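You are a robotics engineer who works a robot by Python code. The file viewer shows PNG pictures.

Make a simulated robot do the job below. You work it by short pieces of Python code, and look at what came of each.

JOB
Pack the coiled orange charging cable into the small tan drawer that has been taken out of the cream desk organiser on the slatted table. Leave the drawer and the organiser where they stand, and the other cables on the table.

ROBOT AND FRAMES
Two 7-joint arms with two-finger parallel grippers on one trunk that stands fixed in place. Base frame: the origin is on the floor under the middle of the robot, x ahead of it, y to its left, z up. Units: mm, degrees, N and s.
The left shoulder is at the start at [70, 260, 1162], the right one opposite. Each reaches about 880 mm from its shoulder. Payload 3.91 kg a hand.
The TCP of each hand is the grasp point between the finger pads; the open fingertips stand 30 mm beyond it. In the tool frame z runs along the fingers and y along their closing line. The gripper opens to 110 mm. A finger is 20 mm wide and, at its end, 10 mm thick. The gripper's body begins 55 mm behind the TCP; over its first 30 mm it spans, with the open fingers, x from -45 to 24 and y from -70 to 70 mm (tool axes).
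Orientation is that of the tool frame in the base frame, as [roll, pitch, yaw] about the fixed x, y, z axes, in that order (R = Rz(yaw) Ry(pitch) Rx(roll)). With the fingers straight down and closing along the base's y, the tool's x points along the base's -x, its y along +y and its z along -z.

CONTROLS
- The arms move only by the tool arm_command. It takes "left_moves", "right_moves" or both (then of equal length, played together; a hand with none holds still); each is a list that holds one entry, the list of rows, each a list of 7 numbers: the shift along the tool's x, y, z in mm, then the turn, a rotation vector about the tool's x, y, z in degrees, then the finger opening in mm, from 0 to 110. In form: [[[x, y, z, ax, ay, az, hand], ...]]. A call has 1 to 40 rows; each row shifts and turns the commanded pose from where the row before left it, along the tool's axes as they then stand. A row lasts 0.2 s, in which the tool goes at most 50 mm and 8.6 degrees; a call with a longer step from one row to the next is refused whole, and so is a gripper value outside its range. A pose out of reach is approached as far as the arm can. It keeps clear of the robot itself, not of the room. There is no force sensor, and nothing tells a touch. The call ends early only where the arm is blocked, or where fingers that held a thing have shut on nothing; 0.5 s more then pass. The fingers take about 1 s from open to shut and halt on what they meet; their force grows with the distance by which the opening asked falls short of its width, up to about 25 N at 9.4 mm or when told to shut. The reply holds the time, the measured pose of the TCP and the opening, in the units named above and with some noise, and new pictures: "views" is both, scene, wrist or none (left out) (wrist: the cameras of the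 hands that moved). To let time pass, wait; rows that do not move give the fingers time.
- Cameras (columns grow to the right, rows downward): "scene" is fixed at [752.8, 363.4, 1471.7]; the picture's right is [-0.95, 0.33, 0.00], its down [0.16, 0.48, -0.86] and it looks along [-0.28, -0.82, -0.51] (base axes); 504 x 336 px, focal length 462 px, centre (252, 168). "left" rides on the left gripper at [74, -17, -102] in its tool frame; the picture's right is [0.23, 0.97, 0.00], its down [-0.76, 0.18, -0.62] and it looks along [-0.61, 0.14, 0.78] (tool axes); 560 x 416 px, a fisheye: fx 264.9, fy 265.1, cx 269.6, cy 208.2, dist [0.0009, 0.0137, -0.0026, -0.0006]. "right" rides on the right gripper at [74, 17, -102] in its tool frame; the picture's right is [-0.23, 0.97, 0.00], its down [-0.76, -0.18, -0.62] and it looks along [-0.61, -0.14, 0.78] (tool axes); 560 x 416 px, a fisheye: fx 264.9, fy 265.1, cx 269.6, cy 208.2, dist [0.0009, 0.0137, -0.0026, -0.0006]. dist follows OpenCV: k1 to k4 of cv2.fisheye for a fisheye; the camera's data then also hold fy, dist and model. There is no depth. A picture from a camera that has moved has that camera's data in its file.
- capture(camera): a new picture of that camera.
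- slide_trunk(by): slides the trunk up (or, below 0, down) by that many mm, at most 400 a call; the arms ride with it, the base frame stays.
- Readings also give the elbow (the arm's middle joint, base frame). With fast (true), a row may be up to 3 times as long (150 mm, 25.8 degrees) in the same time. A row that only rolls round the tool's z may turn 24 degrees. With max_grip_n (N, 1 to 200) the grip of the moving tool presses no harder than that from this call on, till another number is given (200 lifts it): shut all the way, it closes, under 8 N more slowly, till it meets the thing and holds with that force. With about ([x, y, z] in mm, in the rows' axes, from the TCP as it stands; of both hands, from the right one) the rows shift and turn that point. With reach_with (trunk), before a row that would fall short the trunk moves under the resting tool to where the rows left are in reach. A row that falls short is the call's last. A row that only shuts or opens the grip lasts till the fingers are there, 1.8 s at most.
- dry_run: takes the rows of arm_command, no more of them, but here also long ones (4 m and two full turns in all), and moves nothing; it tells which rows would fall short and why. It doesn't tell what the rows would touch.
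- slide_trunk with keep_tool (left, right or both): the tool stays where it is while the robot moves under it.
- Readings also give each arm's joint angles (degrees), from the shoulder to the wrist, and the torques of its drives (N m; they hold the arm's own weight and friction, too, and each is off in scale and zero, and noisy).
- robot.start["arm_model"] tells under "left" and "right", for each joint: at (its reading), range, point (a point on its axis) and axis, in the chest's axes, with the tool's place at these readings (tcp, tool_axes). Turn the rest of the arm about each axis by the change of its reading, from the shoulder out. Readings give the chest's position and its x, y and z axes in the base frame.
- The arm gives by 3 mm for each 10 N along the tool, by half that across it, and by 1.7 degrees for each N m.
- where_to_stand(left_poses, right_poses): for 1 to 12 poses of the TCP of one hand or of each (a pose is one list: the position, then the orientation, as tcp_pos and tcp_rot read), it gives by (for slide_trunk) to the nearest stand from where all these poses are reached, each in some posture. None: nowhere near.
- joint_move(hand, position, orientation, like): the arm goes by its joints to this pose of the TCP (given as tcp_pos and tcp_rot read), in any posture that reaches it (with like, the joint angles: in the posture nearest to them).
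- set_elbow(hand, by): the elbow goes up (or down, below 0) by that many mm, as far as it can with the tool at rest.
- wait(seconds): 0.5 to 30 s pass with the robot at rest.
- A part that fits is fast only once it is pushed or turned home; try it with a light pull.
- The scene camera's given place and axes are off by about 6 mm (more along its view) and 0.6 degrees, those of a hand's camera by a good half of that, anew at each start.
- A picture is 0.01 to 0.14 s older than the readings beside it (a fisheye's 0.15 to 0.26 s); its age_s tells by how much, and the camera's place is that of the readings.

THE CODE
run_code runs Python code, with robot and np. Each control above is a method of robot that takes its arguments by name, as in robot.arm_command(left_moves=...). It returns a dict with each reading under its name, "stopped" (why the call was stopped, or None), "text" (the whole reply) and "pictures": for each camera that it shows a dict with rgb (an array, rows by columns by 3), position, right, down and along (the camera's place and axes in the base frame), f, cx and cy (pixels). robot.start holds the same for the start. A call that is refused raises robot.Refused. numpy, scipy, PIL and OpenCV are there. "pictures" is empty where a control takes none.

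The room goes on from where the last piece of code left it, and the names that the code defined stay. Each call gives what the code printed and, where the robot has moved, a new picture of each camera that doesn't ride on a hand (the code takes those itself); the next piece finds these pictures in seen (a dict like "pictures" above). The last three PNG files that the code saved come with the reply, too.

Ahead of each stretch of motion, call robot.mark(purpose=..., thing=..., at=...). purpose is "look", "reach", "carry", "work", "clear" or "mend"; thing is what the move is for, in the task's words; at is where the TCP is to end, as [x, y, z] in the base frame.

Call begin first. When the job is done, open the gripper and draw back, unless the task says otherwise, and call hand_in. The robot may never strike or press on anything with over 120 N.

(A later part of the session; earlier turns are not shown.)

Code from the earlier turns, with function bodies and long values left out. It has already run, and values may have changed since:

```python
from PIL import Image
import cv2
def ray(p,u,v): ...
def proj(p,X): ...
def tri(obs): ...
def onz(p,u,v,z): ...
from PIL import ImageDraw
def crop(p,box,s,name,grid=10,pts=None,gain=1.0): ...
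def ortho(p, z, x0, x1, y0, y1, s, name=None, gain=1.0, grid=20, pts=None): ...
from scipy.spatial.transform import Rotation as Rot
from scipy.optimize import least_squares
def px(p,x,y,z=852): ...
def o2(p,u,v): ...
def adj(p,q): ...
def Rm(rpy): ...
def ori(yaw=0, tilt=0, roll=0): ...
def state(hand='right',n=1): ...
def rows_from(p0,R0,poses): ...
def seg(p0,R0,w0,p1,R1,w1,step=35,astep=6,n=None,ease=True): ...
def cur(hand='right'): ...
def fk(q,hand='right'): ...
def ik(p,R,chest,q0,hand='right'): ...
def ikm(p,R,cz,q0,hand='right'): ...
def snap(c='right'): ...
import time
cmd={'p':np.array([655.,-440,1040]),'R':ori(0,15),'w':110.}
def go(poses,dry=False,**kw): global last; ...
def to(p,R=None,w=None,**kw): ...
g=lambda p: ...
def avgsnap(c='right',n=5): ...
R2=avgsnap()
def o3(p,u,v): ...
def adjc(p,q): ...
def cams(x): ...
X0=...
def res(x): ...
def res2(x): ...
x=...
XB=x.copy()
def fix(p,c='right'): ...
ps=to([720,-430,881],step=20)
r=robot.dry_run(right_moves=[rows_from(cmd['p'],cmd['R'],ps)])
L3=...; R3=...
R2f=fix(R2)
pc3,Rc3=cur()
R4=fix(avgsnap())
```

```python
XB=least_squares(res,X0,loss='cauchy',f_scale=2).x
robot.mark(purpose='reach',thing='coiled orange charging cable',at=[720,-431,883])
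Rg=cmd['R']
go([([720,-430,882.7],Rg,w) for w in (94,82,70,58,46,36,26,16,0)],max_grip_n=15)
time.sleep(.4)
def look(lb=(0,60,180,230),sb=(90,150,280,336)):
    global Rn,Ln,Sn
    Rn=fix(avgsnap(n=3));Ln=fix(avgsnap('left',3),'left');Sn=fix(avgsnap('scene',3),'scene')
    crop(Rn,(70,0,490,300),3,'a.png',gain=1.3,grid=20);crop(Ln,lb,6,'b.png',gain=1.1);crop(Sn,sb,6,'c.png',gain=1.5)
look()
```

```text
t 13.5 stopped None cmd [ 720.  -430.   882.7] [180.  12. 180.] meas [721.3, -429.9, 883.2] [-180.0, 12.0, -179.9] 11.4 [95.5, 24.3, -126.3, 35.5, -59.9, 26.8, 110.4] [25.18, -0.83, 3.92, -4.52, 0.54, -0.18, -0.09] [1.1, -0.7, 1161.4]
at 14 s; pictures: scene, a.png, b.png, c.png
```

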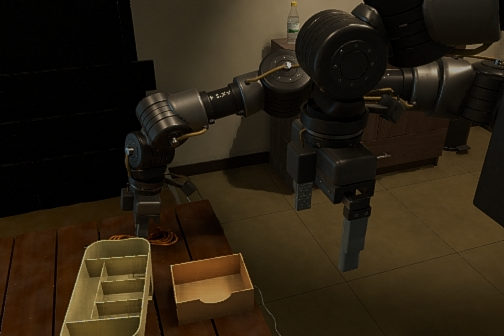

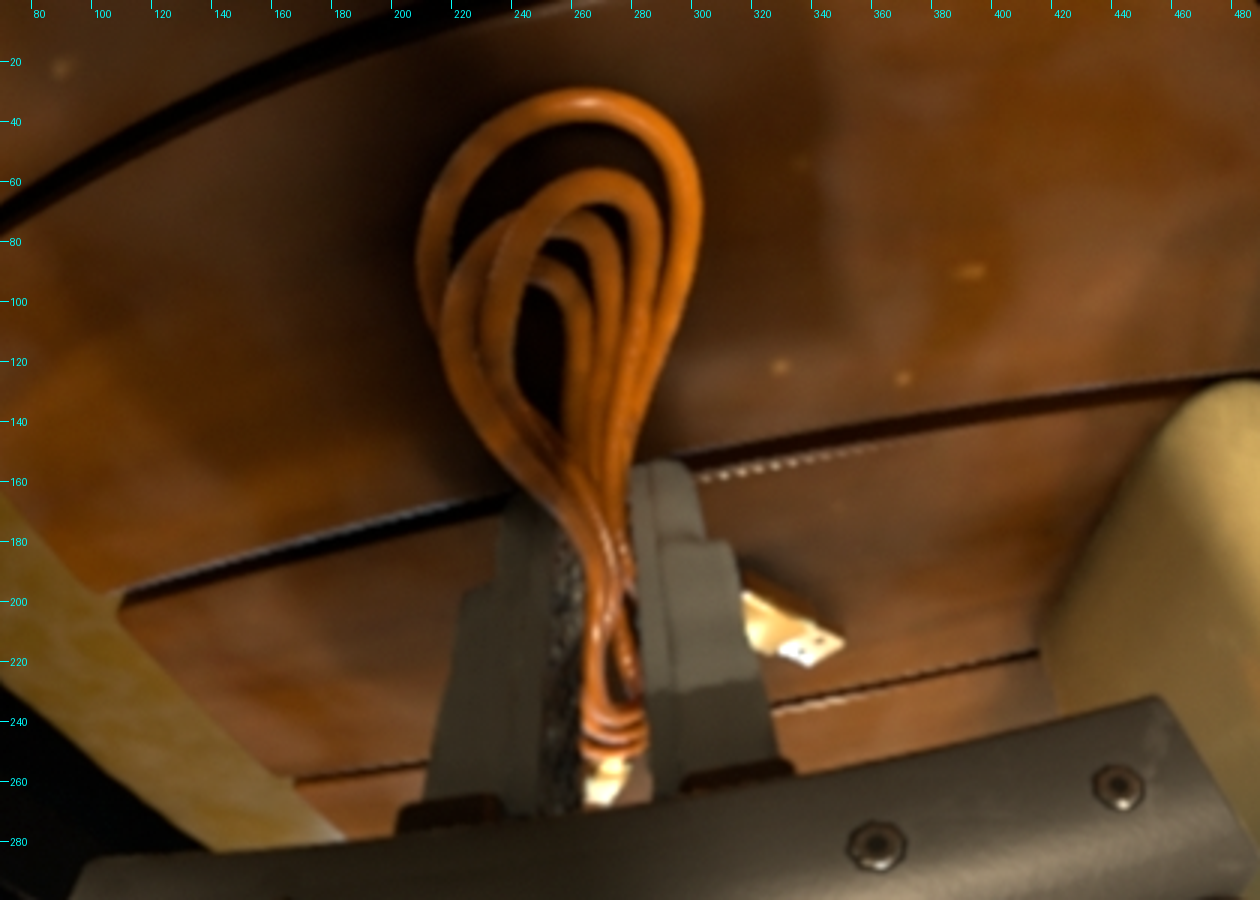

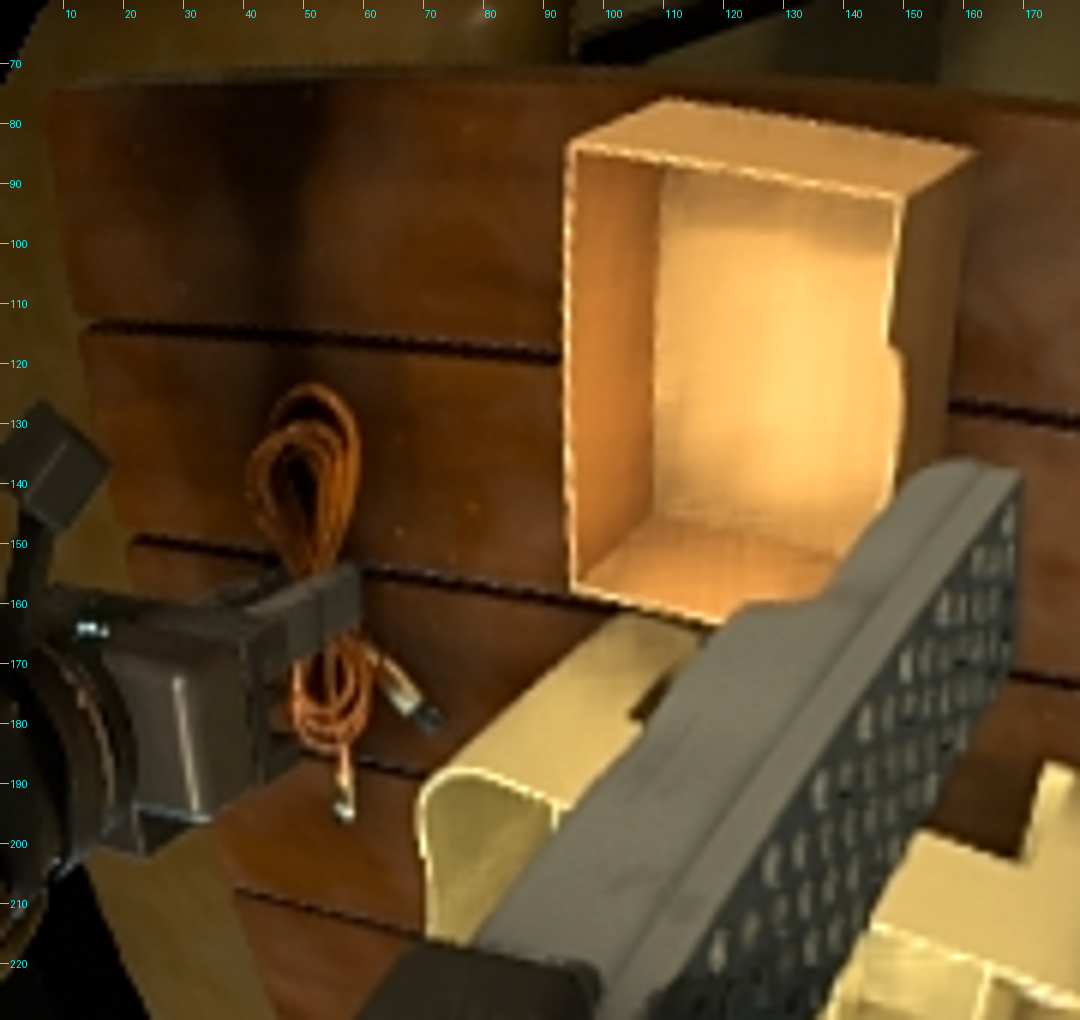

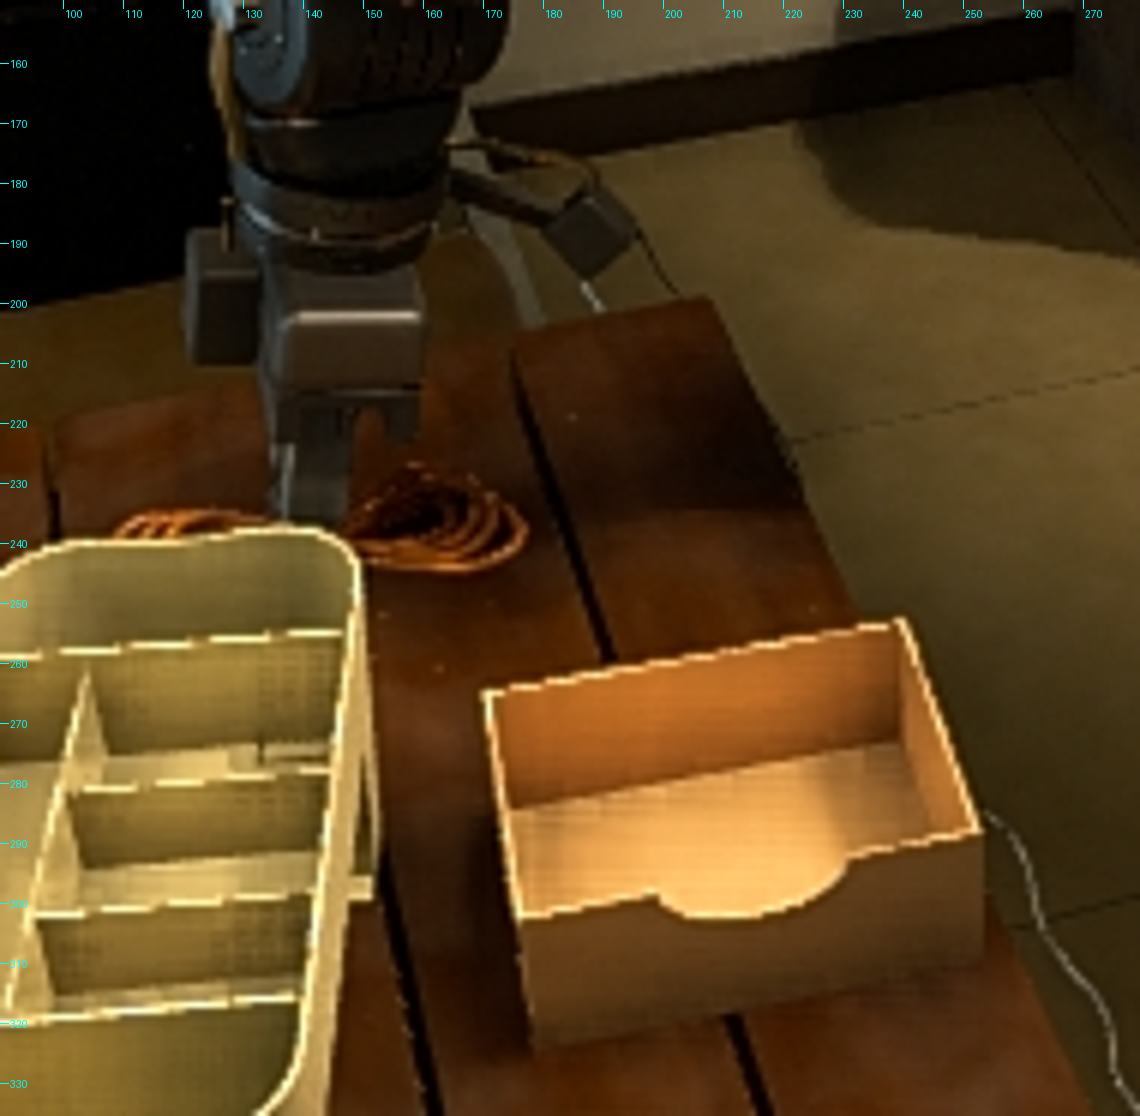

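```python
from scipy.interpolate import CubicSpline, PchipInterpolator
def path(keys,n):
    # keys: (pos,R,w) after the present command; smooth through all
    K=[(cmd['p'],cmd['R'],cmd['w'])]+list(keys)
    V=np.array([np.r_[k[0],(cmd['R'].inv()*k[1]).as_rotvec(degrees=True),k[2]] for k in K],float)
    d=np.diff(V,axis=0);s=np.r_[0,np.cumsum(np.sqrt((d[:,:3]**2).sum(1)+4*(d[:,3:6]**2).sum(1)+.25*d[:,6]**2))]
    f=PchipInterpolator(s/s[-1],V);out=[]
    for i in range(1,n+1):
        u=i/n;u=.5*u+.5*(3*u*u-2*u**3);v=f(u)
        out.append((v[:3],cmd['R']*Rot.from_rotvec(v[3:6],degrees=True),float(np.clip(v[6],0,110))))
    return out
robot.mark(purpose='carry',thing='coiled orange charging cable',at=[610,-330,1000])
ps=path([([705,-428,935],ori(0,11),0),([660,-395,985],ori(0,5),0),([610,-330,1000],ori(0,0),0)],11)
go(ps);time.sleep(.6)
look(lb=(0,50,180,230),sb=(110,130,300,336))
```

```text
t 16.4 stopped None cmd [ 610. -330. 1000.] [180.   0. 180.] meas [609.1, -329.0, 999.7] [179.8, 0.2, -180.0] 10.7 [117.1, 28.7, -125.9, 76.9, -73.6, 27.9, 134.8] [21.99, -2.52, 7.04, -4.23, 0.02, -0.09, -0.1] [1.2, -0.2, 1161.1]
at 17 s; pictures: scene, a.png, b.png, c.png
```

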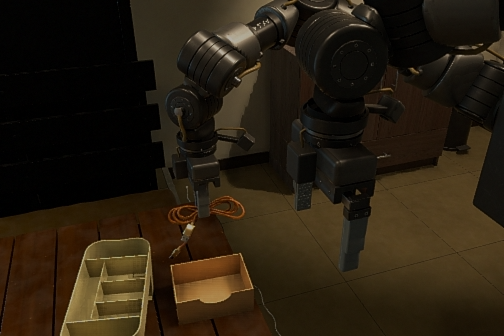

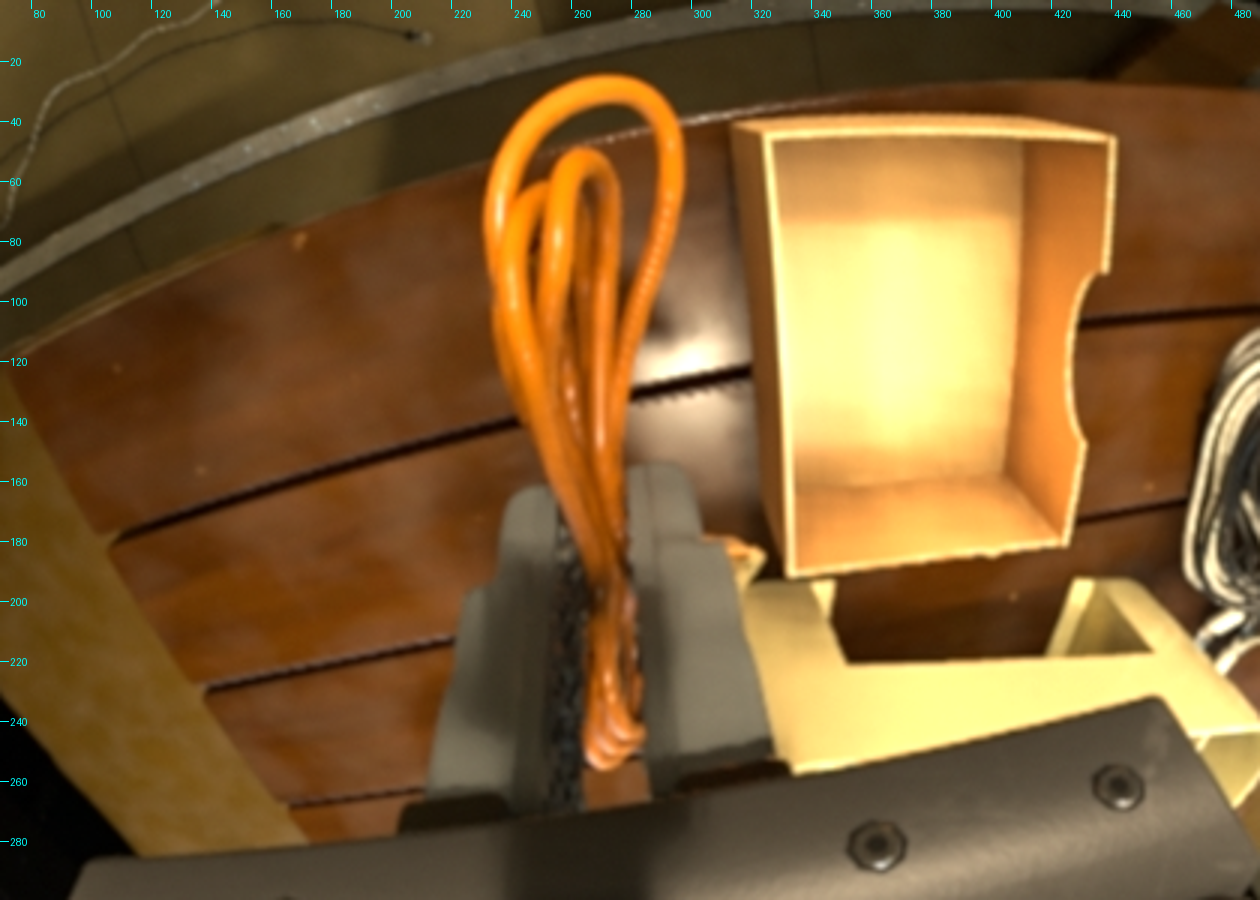

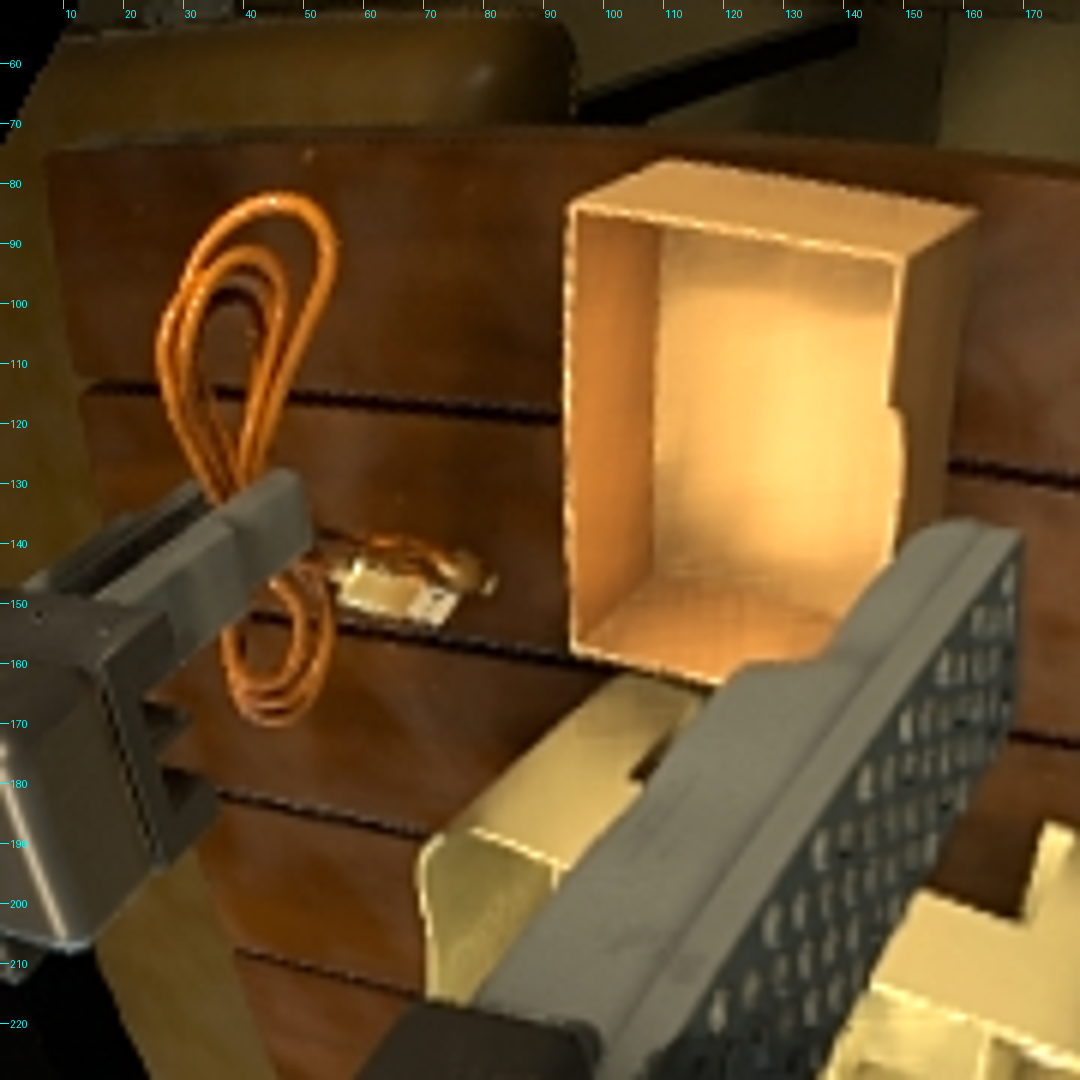

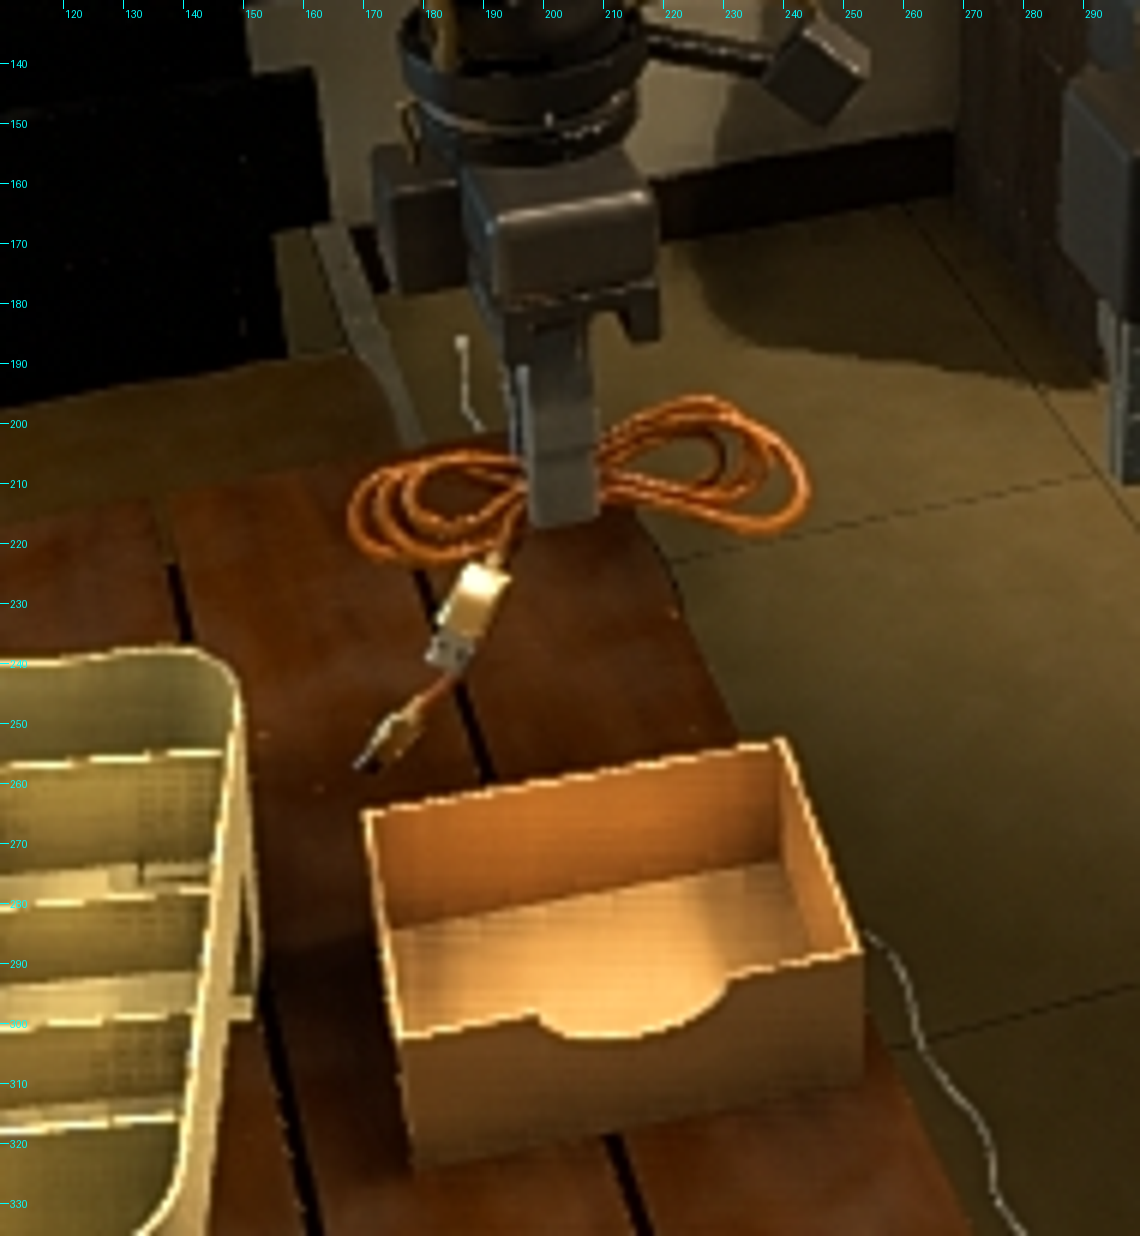

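```python
pc,Rc=cur()
F={'near':tri([(Sn,243.3,210),(Ln,46,82.7),(Rn,274,29)]),'far':tri([(Sn,168,215.5),(Ln,45,169.5),(Rn,271,253)]),
'usb':tri([(Sn,184,240.5),(Ln,74.5,151)]),'usbbase':tri([(Sn,191,224),(Ln,57,145.5)]),'small':tri([(Sn,170,257.5),(Ln,81.5,147.5)]),'smallbase':tri([(Sn,179,247),(Ln,74,143.5)]),
'nearlow':tri([(Sn,238,217),(Ln,54.5,90)]),'neartop':tri([(Sn,225,196.3),(Ln,26.5,107)]),'farlow':tri([(Sn,178,222.3),(Ln,54,158)])}
for k,v in F.items():print(k,v,(v[0]-pc).round(0))
for uv in [(326,44),(440,46),(424.5,180.3),(333.3,190.5)]:print(onz(Rn,*uv,900.6))
print(onz(Rn,404.5,158.5,853))
def orthoy(p,y,x0,x1,z0,z1,s,name,gain=1.3):
    X,Z=np.meshgrid(np.arange(x0,x1,1/s),np.arange(z1,z0,-1/s))
    uv=proj(p,np.stack([X.ravel(),np.full(X.size,y),Z.ravel()],1)).astype(np.float32)
    a=cv2.remap(p['rgb'],uv[:,0].reshape(X.shape),uv[:,1].reshape(X.shape),cv2.INTER_CUBIC)
    im=Image.fromarray(np.clip(a*float(gain),0,255).astype(np.uint8));d=ImageDraw.Draw(im)
    for x_ in range(x0,x1,20):
        d.text(((x_-x0)*s-8,0),str(x_),fill='cyan')
        for z in range(z0,z1,20):
            u,v=(x_-x0)*s,(z1-z)*s;d.ellipse([u-1,v-1,u+1,v+1],fill='cyan');d.text((0,v-5),str(z),fill='cyan')
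    im.save(name)
orthoy(Sn,-329,500,740,840,1060,4,'a.png');orthoy(Ln,-329,500,740,840,1060,4,'b.png')
```

```text
near (array([ 536.1, -310.7,  972.3]), [0.8, 1.4, 0.8]) [-73.  18. -27.]
far (array([ 674.2, -343.4,  972.7]), [2.8, 1.1, 2.1]) [ 65. -14. -27.]
usb (array([ 654.5, -301.2,  938. ]), [0.4, 0.4]) [ 45.  28. -62.]
usbbase (array([ 636.2, -318.8,  958.5]), [0.5, 0.5]) [ 27.  10. -41.]
small (array([ 680.3, -329.2,  882. ]), [0.2, 0.2]) [  71.   -0. -118.]
smallbase (array([ 661.3, -328.2,  903.6]), [0.4, 0.4]) [ 52.   1. -96.]
nearlow (array([ 548.6, -306.8,  961.2]), [0.0, 0.0]) [-60.  22. -38.]
neartop (array([ 563.6, -338.9,  990.6]), [0.4, 0.4]) [-46. -10.  -9.]
farlow (array([ 658.2, -329.3,  960.4]), [0.4, 0.4]) [ 49.  -0. -39.]
[ 555.  -274.5  900.6]
[ 563.4 -178.7  900.6]
[ 694.2 -188.7  900.6]
[ 685.8 -285.7  900.6]
[ 695.1 -190.5  853. ]
at 17 s; pictures: a.png, b.png
```

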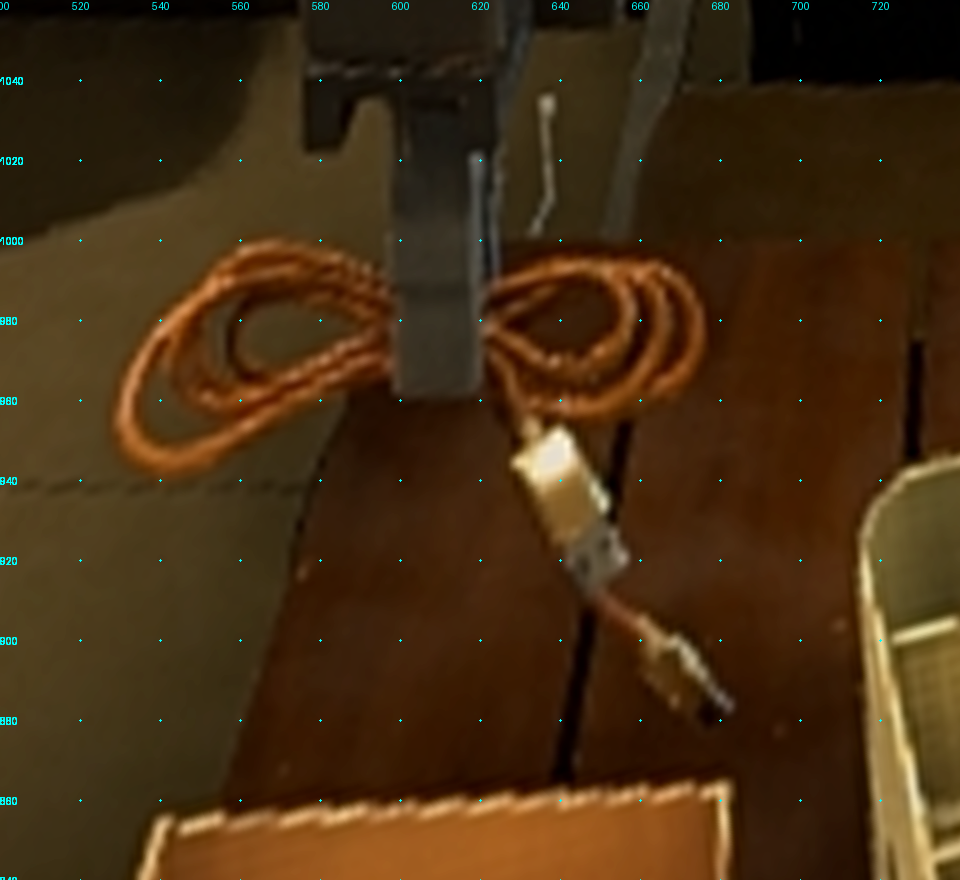

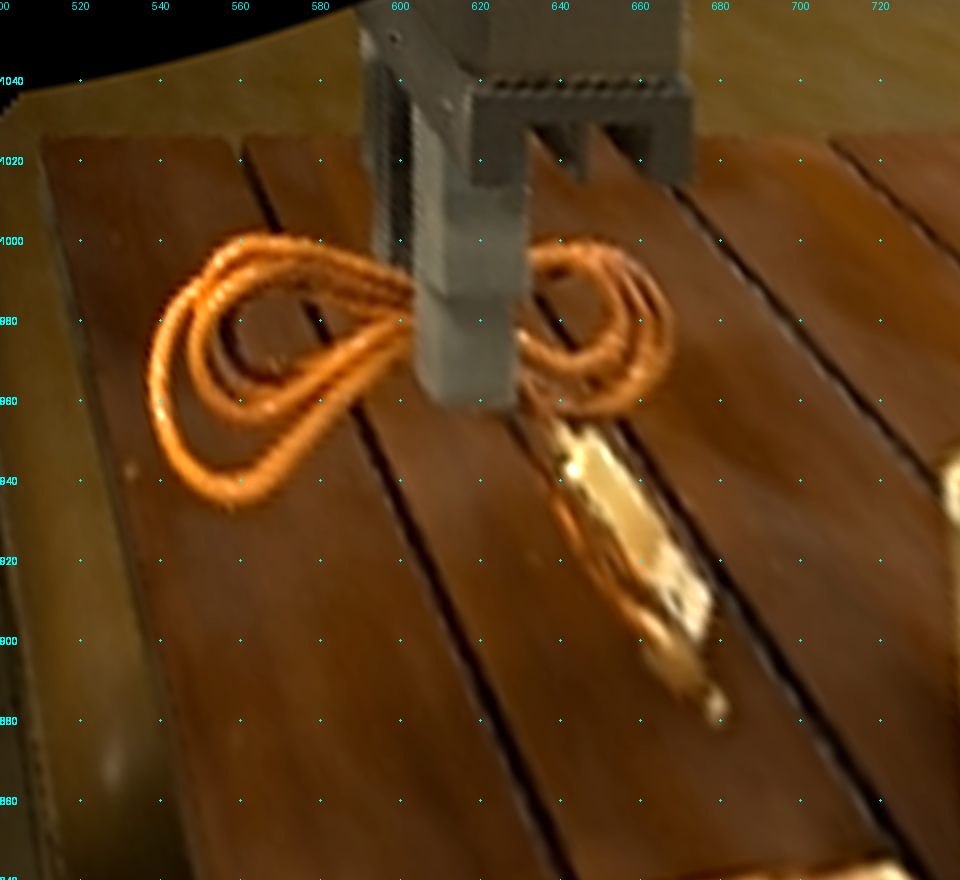

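```python
ps=path([([603,-305,1032],ori(0,0),0),([602,-250,1030],ori(0,0),0),([605,-213,1000],ori(0,0),0),([607,-211,974],ori(0,0),0)],11)
for yaw,t in [(-22,0),(-26,0),(-26,-6),(-28,-10)]:
    q=ps+seg(ps[-1][0],ps[-1][1],0,[629,-238,950],ori(yaw,t),0,n=7)+seg([629,-238,950],ori(yaw,t),0,[629,-238,893],ori(yaw,t),0,n=5)
    print(yaw,t,end=' ');go(q,dry=True)
    print(ikm(np.array([629,-238,893]),ori(yaw,t),1162,[110,25,-125,60,-40,20,150]))
```

```text
-22 0 23 every row is in reach
(array([ 101.,   20., -117.,   70.,  -71.,   18.,  163.]), 0.0, 9, array([ 431., -361., 1218.]))
-26 0 23 every row is in reach
(array([ 100.,   20., -114.,   69.,  -74.,   16.,  166.]), 0.0, 6, array([ 432., -363., 1212.]))
-26 -6 23 every row is in reach
(array([ 101.,   17., -121.,   63.,  -72.,   27.,  162.]), 0.0, 10, array([ 436., -344., 1216.]))
-28 -10 23 every row is in reach
(array([ 101.,   15., -124.,   57.,  -72.,   35.,  161.]), 0.0, 11, array([ 439., -331., 1214.]))
at 17 s; pictures: scene
```

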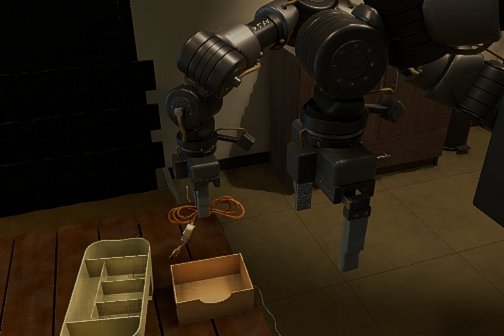

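```python
robot.mark(purpose='carry',thing='coiled orange charging cable',at=[607,-211,974])
go(ps);time.sleep(.6)
look(lb=(20,50,190,210),sb=(120,170,290,336))
```

```text
t 19.8 stopped None cmd [ 607. -211.  974.] [180.   0. 180.] meas [607.4, -210.7, 974.2] [179.7, 0.2, -180.0] 10.7 [113.2, 18.3, -121.4, 80.0, -70.1, 25.7, 150.1] [23.64, -0.31, 7.15, -3.66, 0.17, -0.24, 0.0] [1.1, -0.6, 1161.8]
at 20 s; pictures: scene, a.png, b.png, c.png
```

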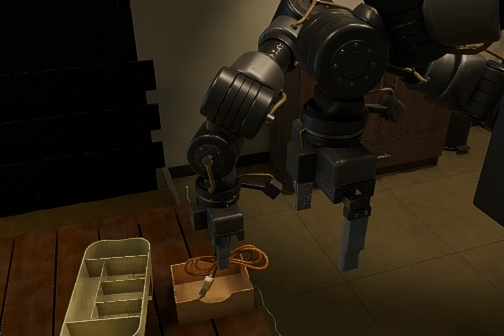

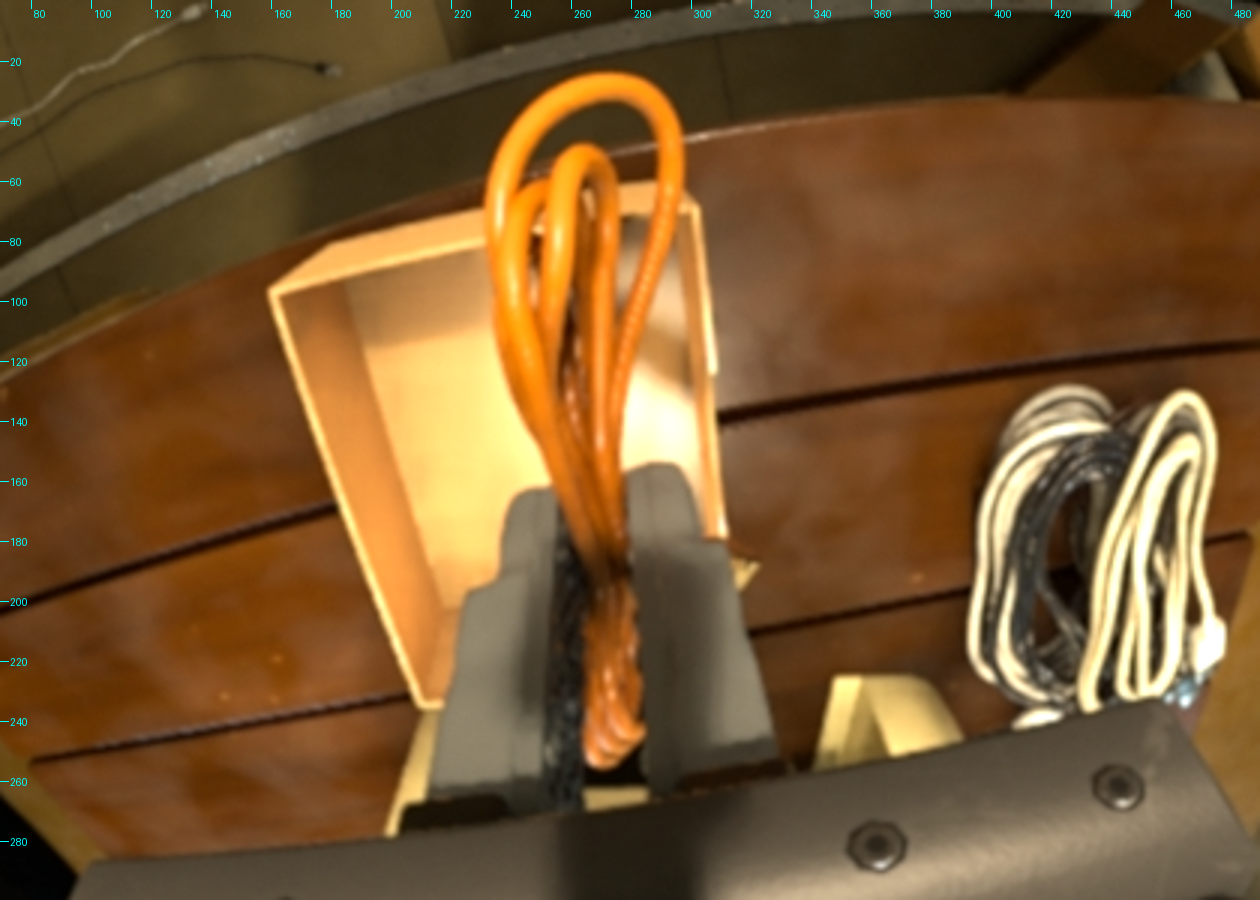

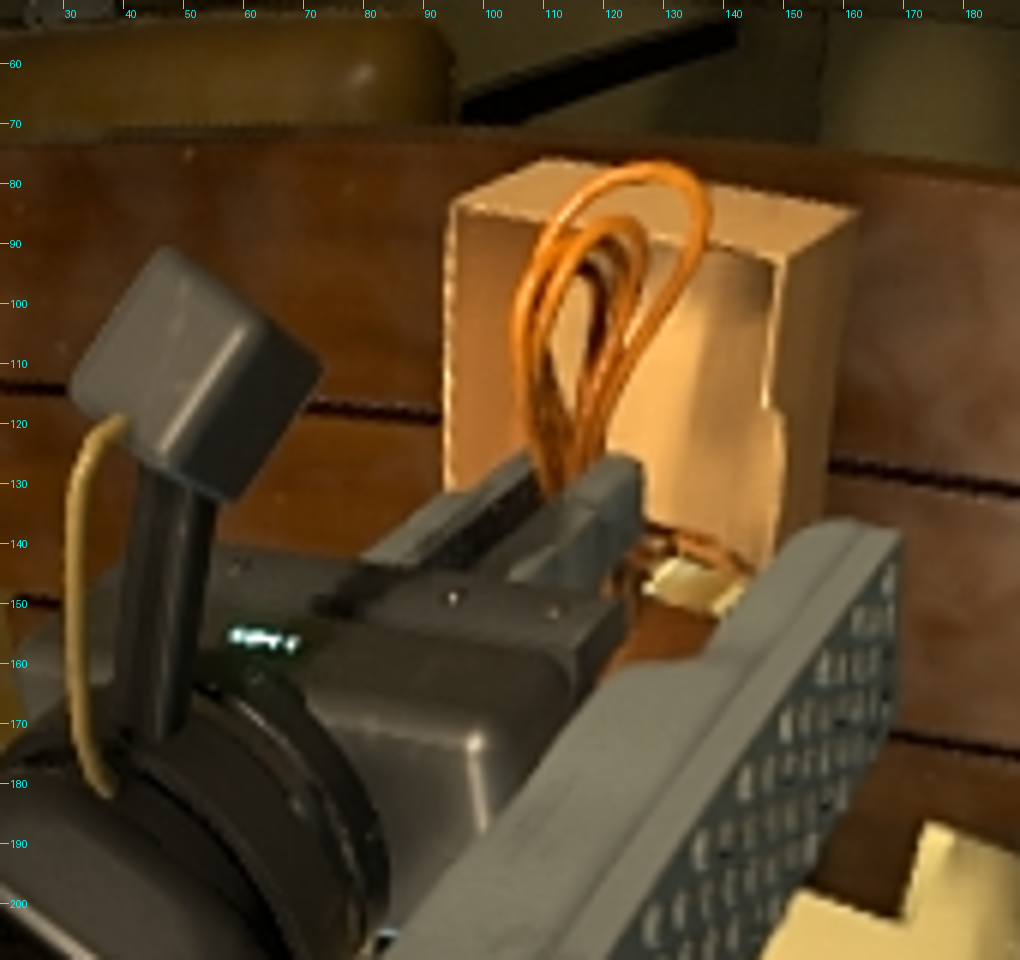

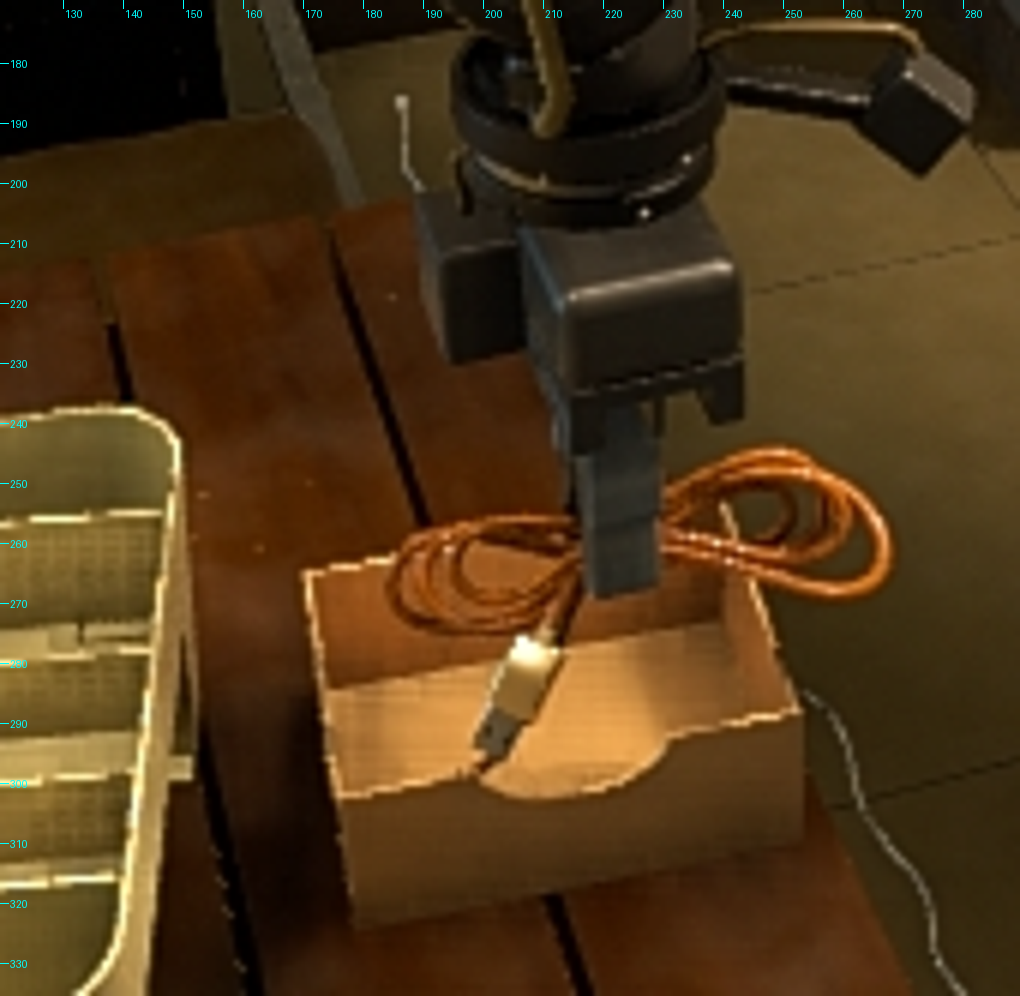

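```python
pc,Rc=cur()
for uv in [(160.5,97),(301,68),(210,234)]:print(onz(Rn,*uv,900.6))
print('near',tri([(Sn,266.7,260.5),(Ln,128,77.5),(Rn,274,28)]))
# outline of the outer near loop: epipolar match of right-camera points with the scene curve
def curve(c):
    c=np.array(c,float);return CubicSpline(np.arange(len(c)),c)(np.linspace(0,len(c)-1,200))
sc=curve([(232,252),(240,247),(249,245.5),(258,249.5),(264.5,255),(266.7,261),(264,266.5),(258,268.3),(249,266),(240,263)])
O=[]
for uv,zr in [((233,72),(950,975)),((240,48),(950,975)),((255,33),(945,970)),((274,28),(935,960)),((288,35),(925,950)),((294,55),(920,945)),((289,85),(920,945))]:
    best=min(((np.linalg.norm(sc-proj(Sn,onz(Rn,*uv,z)),axis=1).min(),z) for z in np.arange(*zr,.5)))
    X=onz(Rn,*uv,best[1]);O.append(X);print(uv,round(best[0],1),(X-pc).round(0),proj(Ln,X).round(1))
O=[Rc.inv().apply(X-pc) for X in O]+[Rc.inv().apply(v) for v in ([65,-13,-27],[60,-4,-36],[58,-18,-17],[45,28,-62])]
Dc=np.array([624.5,-233,0]);Dr=Rot.from_euler('z',-4.5,degrees=True)
for yaw,t in [(-22,-6),(-26,-6),(-26,-10),(-30,-10)]:
    Q=Dr.inv().apply(ori(yaw,t).apply(O));c=(Q.max(0)+Q.min(0))/2;c[2]=0
    print(yaw,t,np.ptp(Q,axis=0).round(0),(Dc-Dr.apply(c)).round(1));print((Q-c).round(0).tolist())
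```

```text
[ 554.6 -275.3  900.6]
[ 561.2 -178.5  900.6]
[ 685.3 -285.9  900.6]
near (array([ 532.3, -192.3,  946.3]), [1.8, 2.6, 2.0])
(233, 72) 0.1 [-61.  -1. -14.] [[111.2  90.6]]
(240, 48) 0.1 [-70.   4. -22.] [[117.4  82.3]]
(255, 33) 0.0 [-75.  11. -29.] [[125.5  77.6]]
(274, 28) 1.5 [-76.  20. -28.] [[131.3  77.9]]
(288, 35) 0.2 [-71.  26. -25.] [[133.7  82.3]]
(294, 55) 0.1 [-60.  27. -35.] [[137.6  88.9]]
(289, 85) 0.2 [-46.  21. -33.] [[132.8  99.5]]
-22 -6 [126.  80.  59.] [ 632.1 -239.8    0. ]
[[-52.0, 11.0, -8.0], [-60.0, 19.0, -14.0], [-63.0, 28.0, -21.0], [-60.0, 37.0, -20.0], [-54.0, 40.0, -17.0], [-44.0, 38.0, -28.0], [-32.0, 29.0, -28.0], [63.0, -37.0, -34.0], [60.0, -27.0, -42.0], [56.0, -40.0, -23.0], [53.0, 9.0, -67.0]]
-26 -6 [121.  88.  59.] [ 631.9 -240.2    0. ]
[[-51.0, 15.0, -8.0], [-58.0, 23.0, -14.0], [-61.0, 32.0, -21.0], [-57.0, 41.0, -20.0], [-51.0, 44.0, -17.0], [-41.0, 41.0, -28.0], [-30.0, 31.0, -28.0], [61.0, -41.0, -34.0], [58.0, -31.0, -42.0], [53.0, -44.0, -23.0], [53.0, 5.0, -67.0]]
-26 -10 [120.  88.  66.] [ 633.6 -240.9    0. ]
[[-49.0, 15.0, -3.0], [-57.0, 23.0, -9.0], [-60.0, 32.0, -15.0], [-57.0, 41.0, -14.0], [-50.0, 44.0, -12.0], [-41.0, 42.0, -24.0], [-30.0, 31.0, -24.0], [60.0, -41.0, -38.0], [57.0, -30.0, -46.0], [53.0, -44.0, -27.0], [51.0, 6.0, -69.0]]
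-30 -10 [115.  95.  66.] [ 633.3 -241.4    0. ]
[[-48.0, 18.0, -3.0], [-55.0, 27.0, -9.0], [-57.0, 37.0, -15.0], [-54.0, 45.0, -14.0], [-47.0, 47.0, -12.0], [-38.0, 45.0, -24.0], [-27.0, 33.0, -24.0], [57.0, -45.0, -38.0], [55.0, -34.0, -46.0], [51.0, -47.0, -27.0], [51.0, 3.0, -69.0]]
at 20 s; pictures: none, as the robot has not moved
```

```python
robot.mark(purpose='carry',thing='coiled orange charging cable',at=[631,-239.5,946])
ps=path([([613,-232,964],ori(-11,-3),0),([625,-240,955],ori(-21,-6),0),([631,-239.5,946],ori(-24.5,-7),0)],9)
go(ps);time.sleep(.6)
look(lb=(20,50,190,210),sb=(120,170,290,336))
```

```text
t 22.1 stopped None cmd [ 631.  -239.5  946. ] [180.   -7.  155.5] meas [631.6, -239.2, 946.5] [180.0, -6.9, 155.6] 10.7 [106.7, 15.4, -123.0, 61.1, -75.4, 34.0, 158.2] [24.01, -0.33, 6.12, -3.54, 0.16, -0.12, 0.05] [1.3, -0.3, 1161.8]
at 22 s; pictures: scene, a.png, b.png, c.png
```

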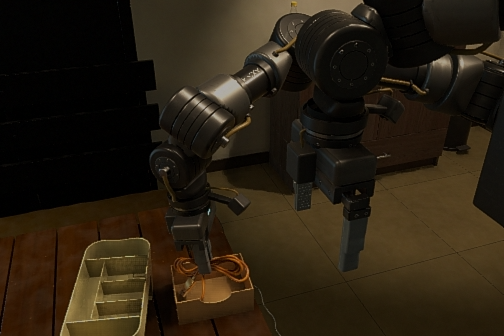

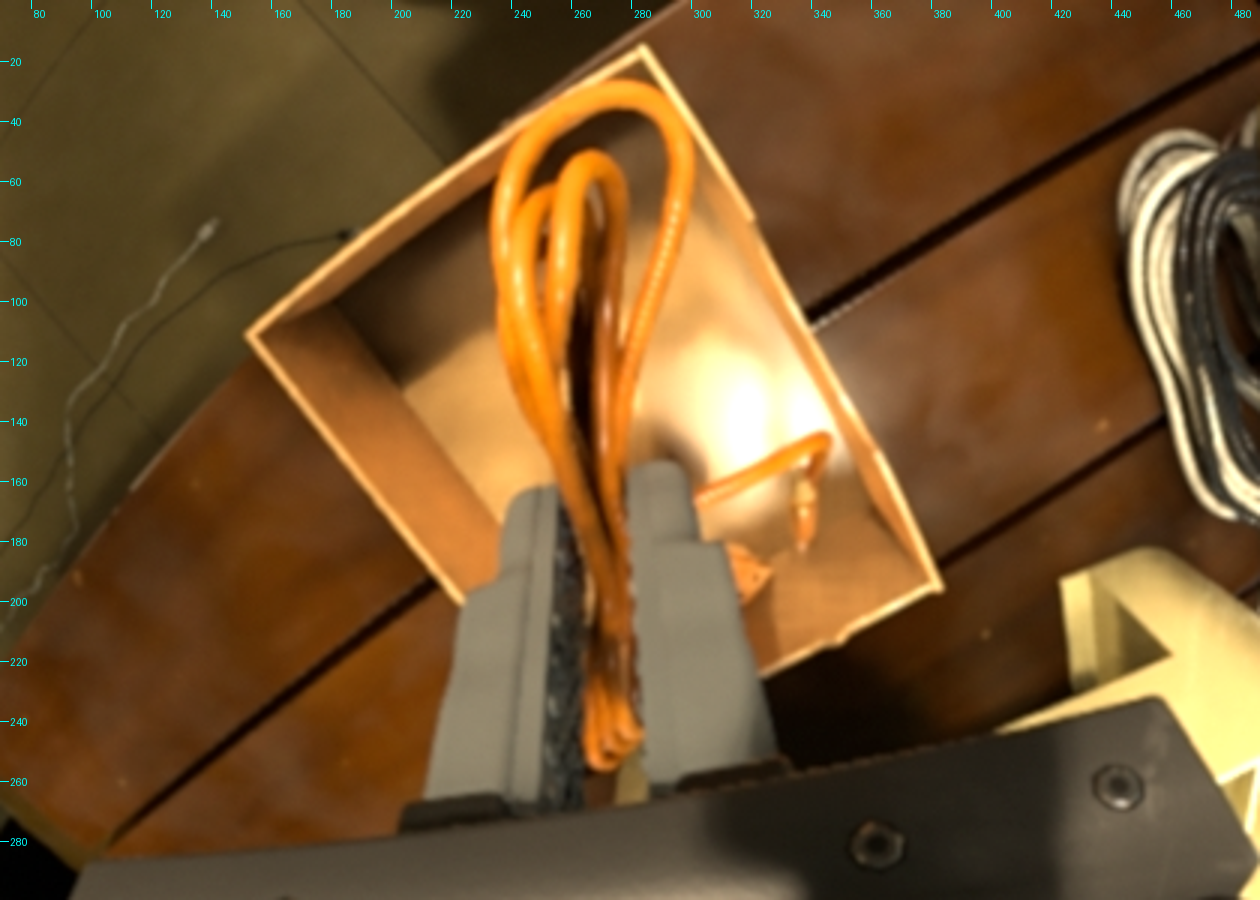

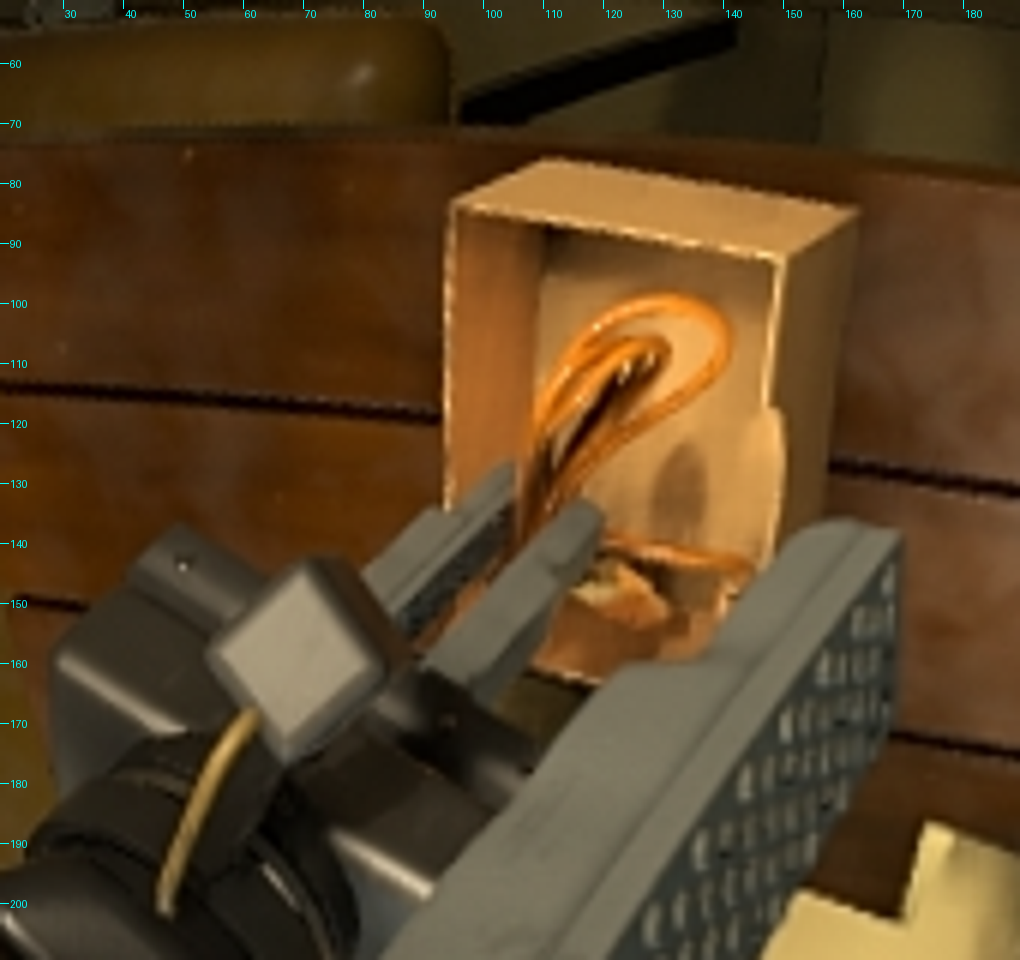

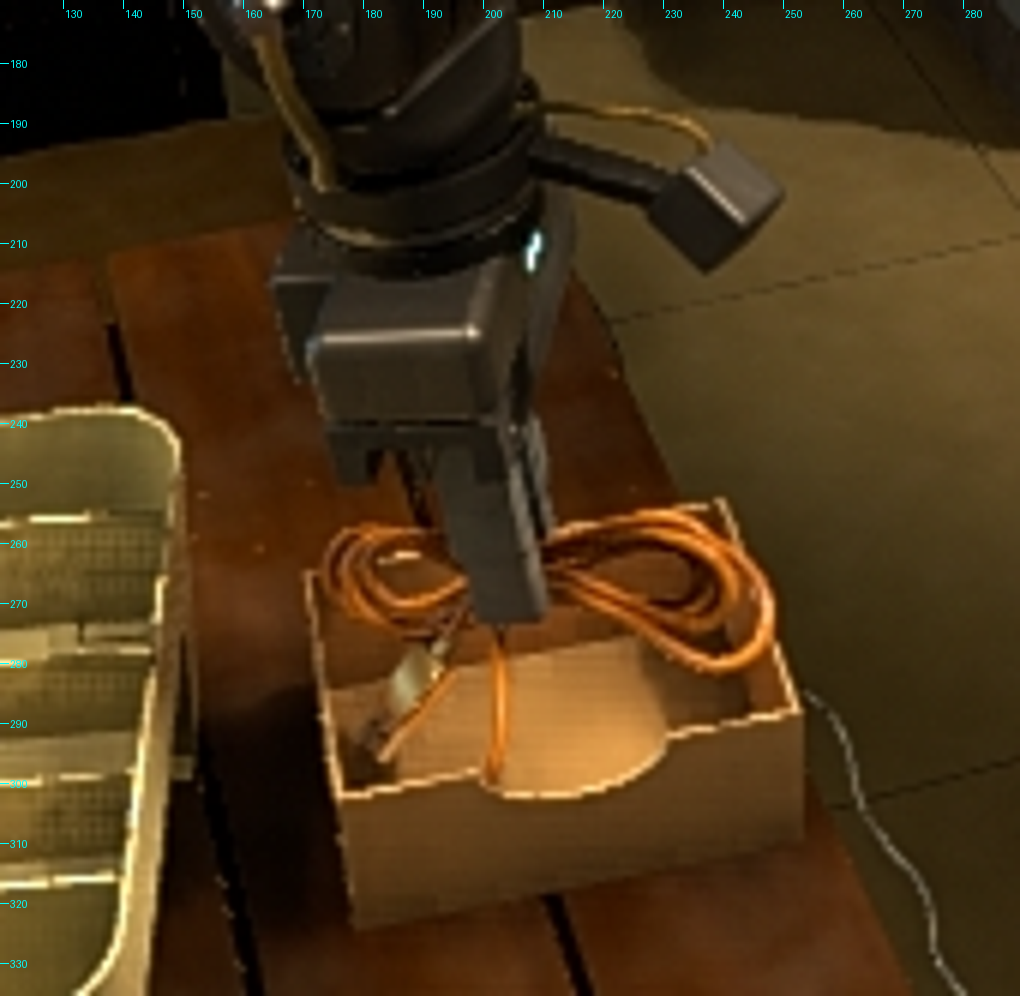

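```python
pc,Rc=cur()
def D(X): return Dr.inv().apply(np.array(X)-Dc).round(1)
for uv in [(153,111),(283.7,16),(382,194.5)]:print(D(onz(Rn,*uv,900.6)))
sc=curve([(215,258),(228,255.3),(238,258.5),(245,265),(247.3,271.5),(245,277.5),(239,280),(230,277),(222,272)])
for uv in [(236,72),(243,48),(257,35),(275,30.5),(290,37),(297,55),(292,85)]:
    best=min(((np.linalg.norm(sc-proj(Sn,onz(Rn,*uv,z)),axis=1).min(),z) for z in np.arange(905,945,.5)))
    X=onz(Rn,*uv,best[1]);print(uv,round(best[0],1),D(X),proj(Ln,X).round(1))
a=tri([(Sn,174,265),(Rn,271,253)]);print(a,D(a[0]))
a=tri([(Sn,183,294),(Rn,323,194)]);print(a,D(a[0]))
```

```text
[-64.9 -45.6 900.6]
[-64.5  50.7 900.6]
[ 66.7  49.9 900.6]
(236, 72) 0.1 [-50.   17.  943.5] [[117.3 108.5]]
(243, 48) 0.0 [-60.4  22.5 909.5] [[132.3  95. ]]
(257, 35) 0.0 [-59.6  32.7 931. ] [[132.  100.9]]
(275, 30.5) 0.1 [-57.   40.6 930. ] [[137.2 103.5]]
(290, 37) 0.1 [-51.1  44.8 925.5] [[140.9 107. ]]
(297, 55) 0.2 [-41.9  43.1 922.5] [[140.2 112.3]]
(292, 85) 0.2 [-30.4  33.  922. ] [[133.4 118.4]]
(array([ 681.2, -275.4,  910.6]), [2.1, 2.1]) [ 59.9 -37.8 910.6]
(array([ 677. , -224.9,  884.6]), [1.3, 1.3]) [ 51.7  12.2 884.6]
at 22 s; pictures: none, as the robot has not moved
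```

```python
robot.mark(purpose='carry',thing='coiled orange charging cable',at=[629,-239.5,894])
ps=path([([631.3,-240.8,932],ori(-24.5,-7),0),([631,-240.8,912],ori(-24.5,-6),0),([629,-239.5,894],ori(-23,-2),0)],9)
go(ps);time.sleep(.6)
look(lb=(20,50,190,210),sb=(120,170,290,336))
```

```text
t 24.4 stopped None cmd [ 629.  -239.5  894. ] [180.  -2. 157.] meas [629.6, -239.3, 894.0] [179.9, -1.9, 156.9] 10.7 [102.0, 18.9, -119.9, 68.6, -70.0, 21.7, 163.2] [25.04, -0.76, 7.17, -3.37, 0.26, -0.16, 0.01] [1.3, -0.3, 1161.8]
at 25 s; pictures: scene, a.png, b.png, c.png
```

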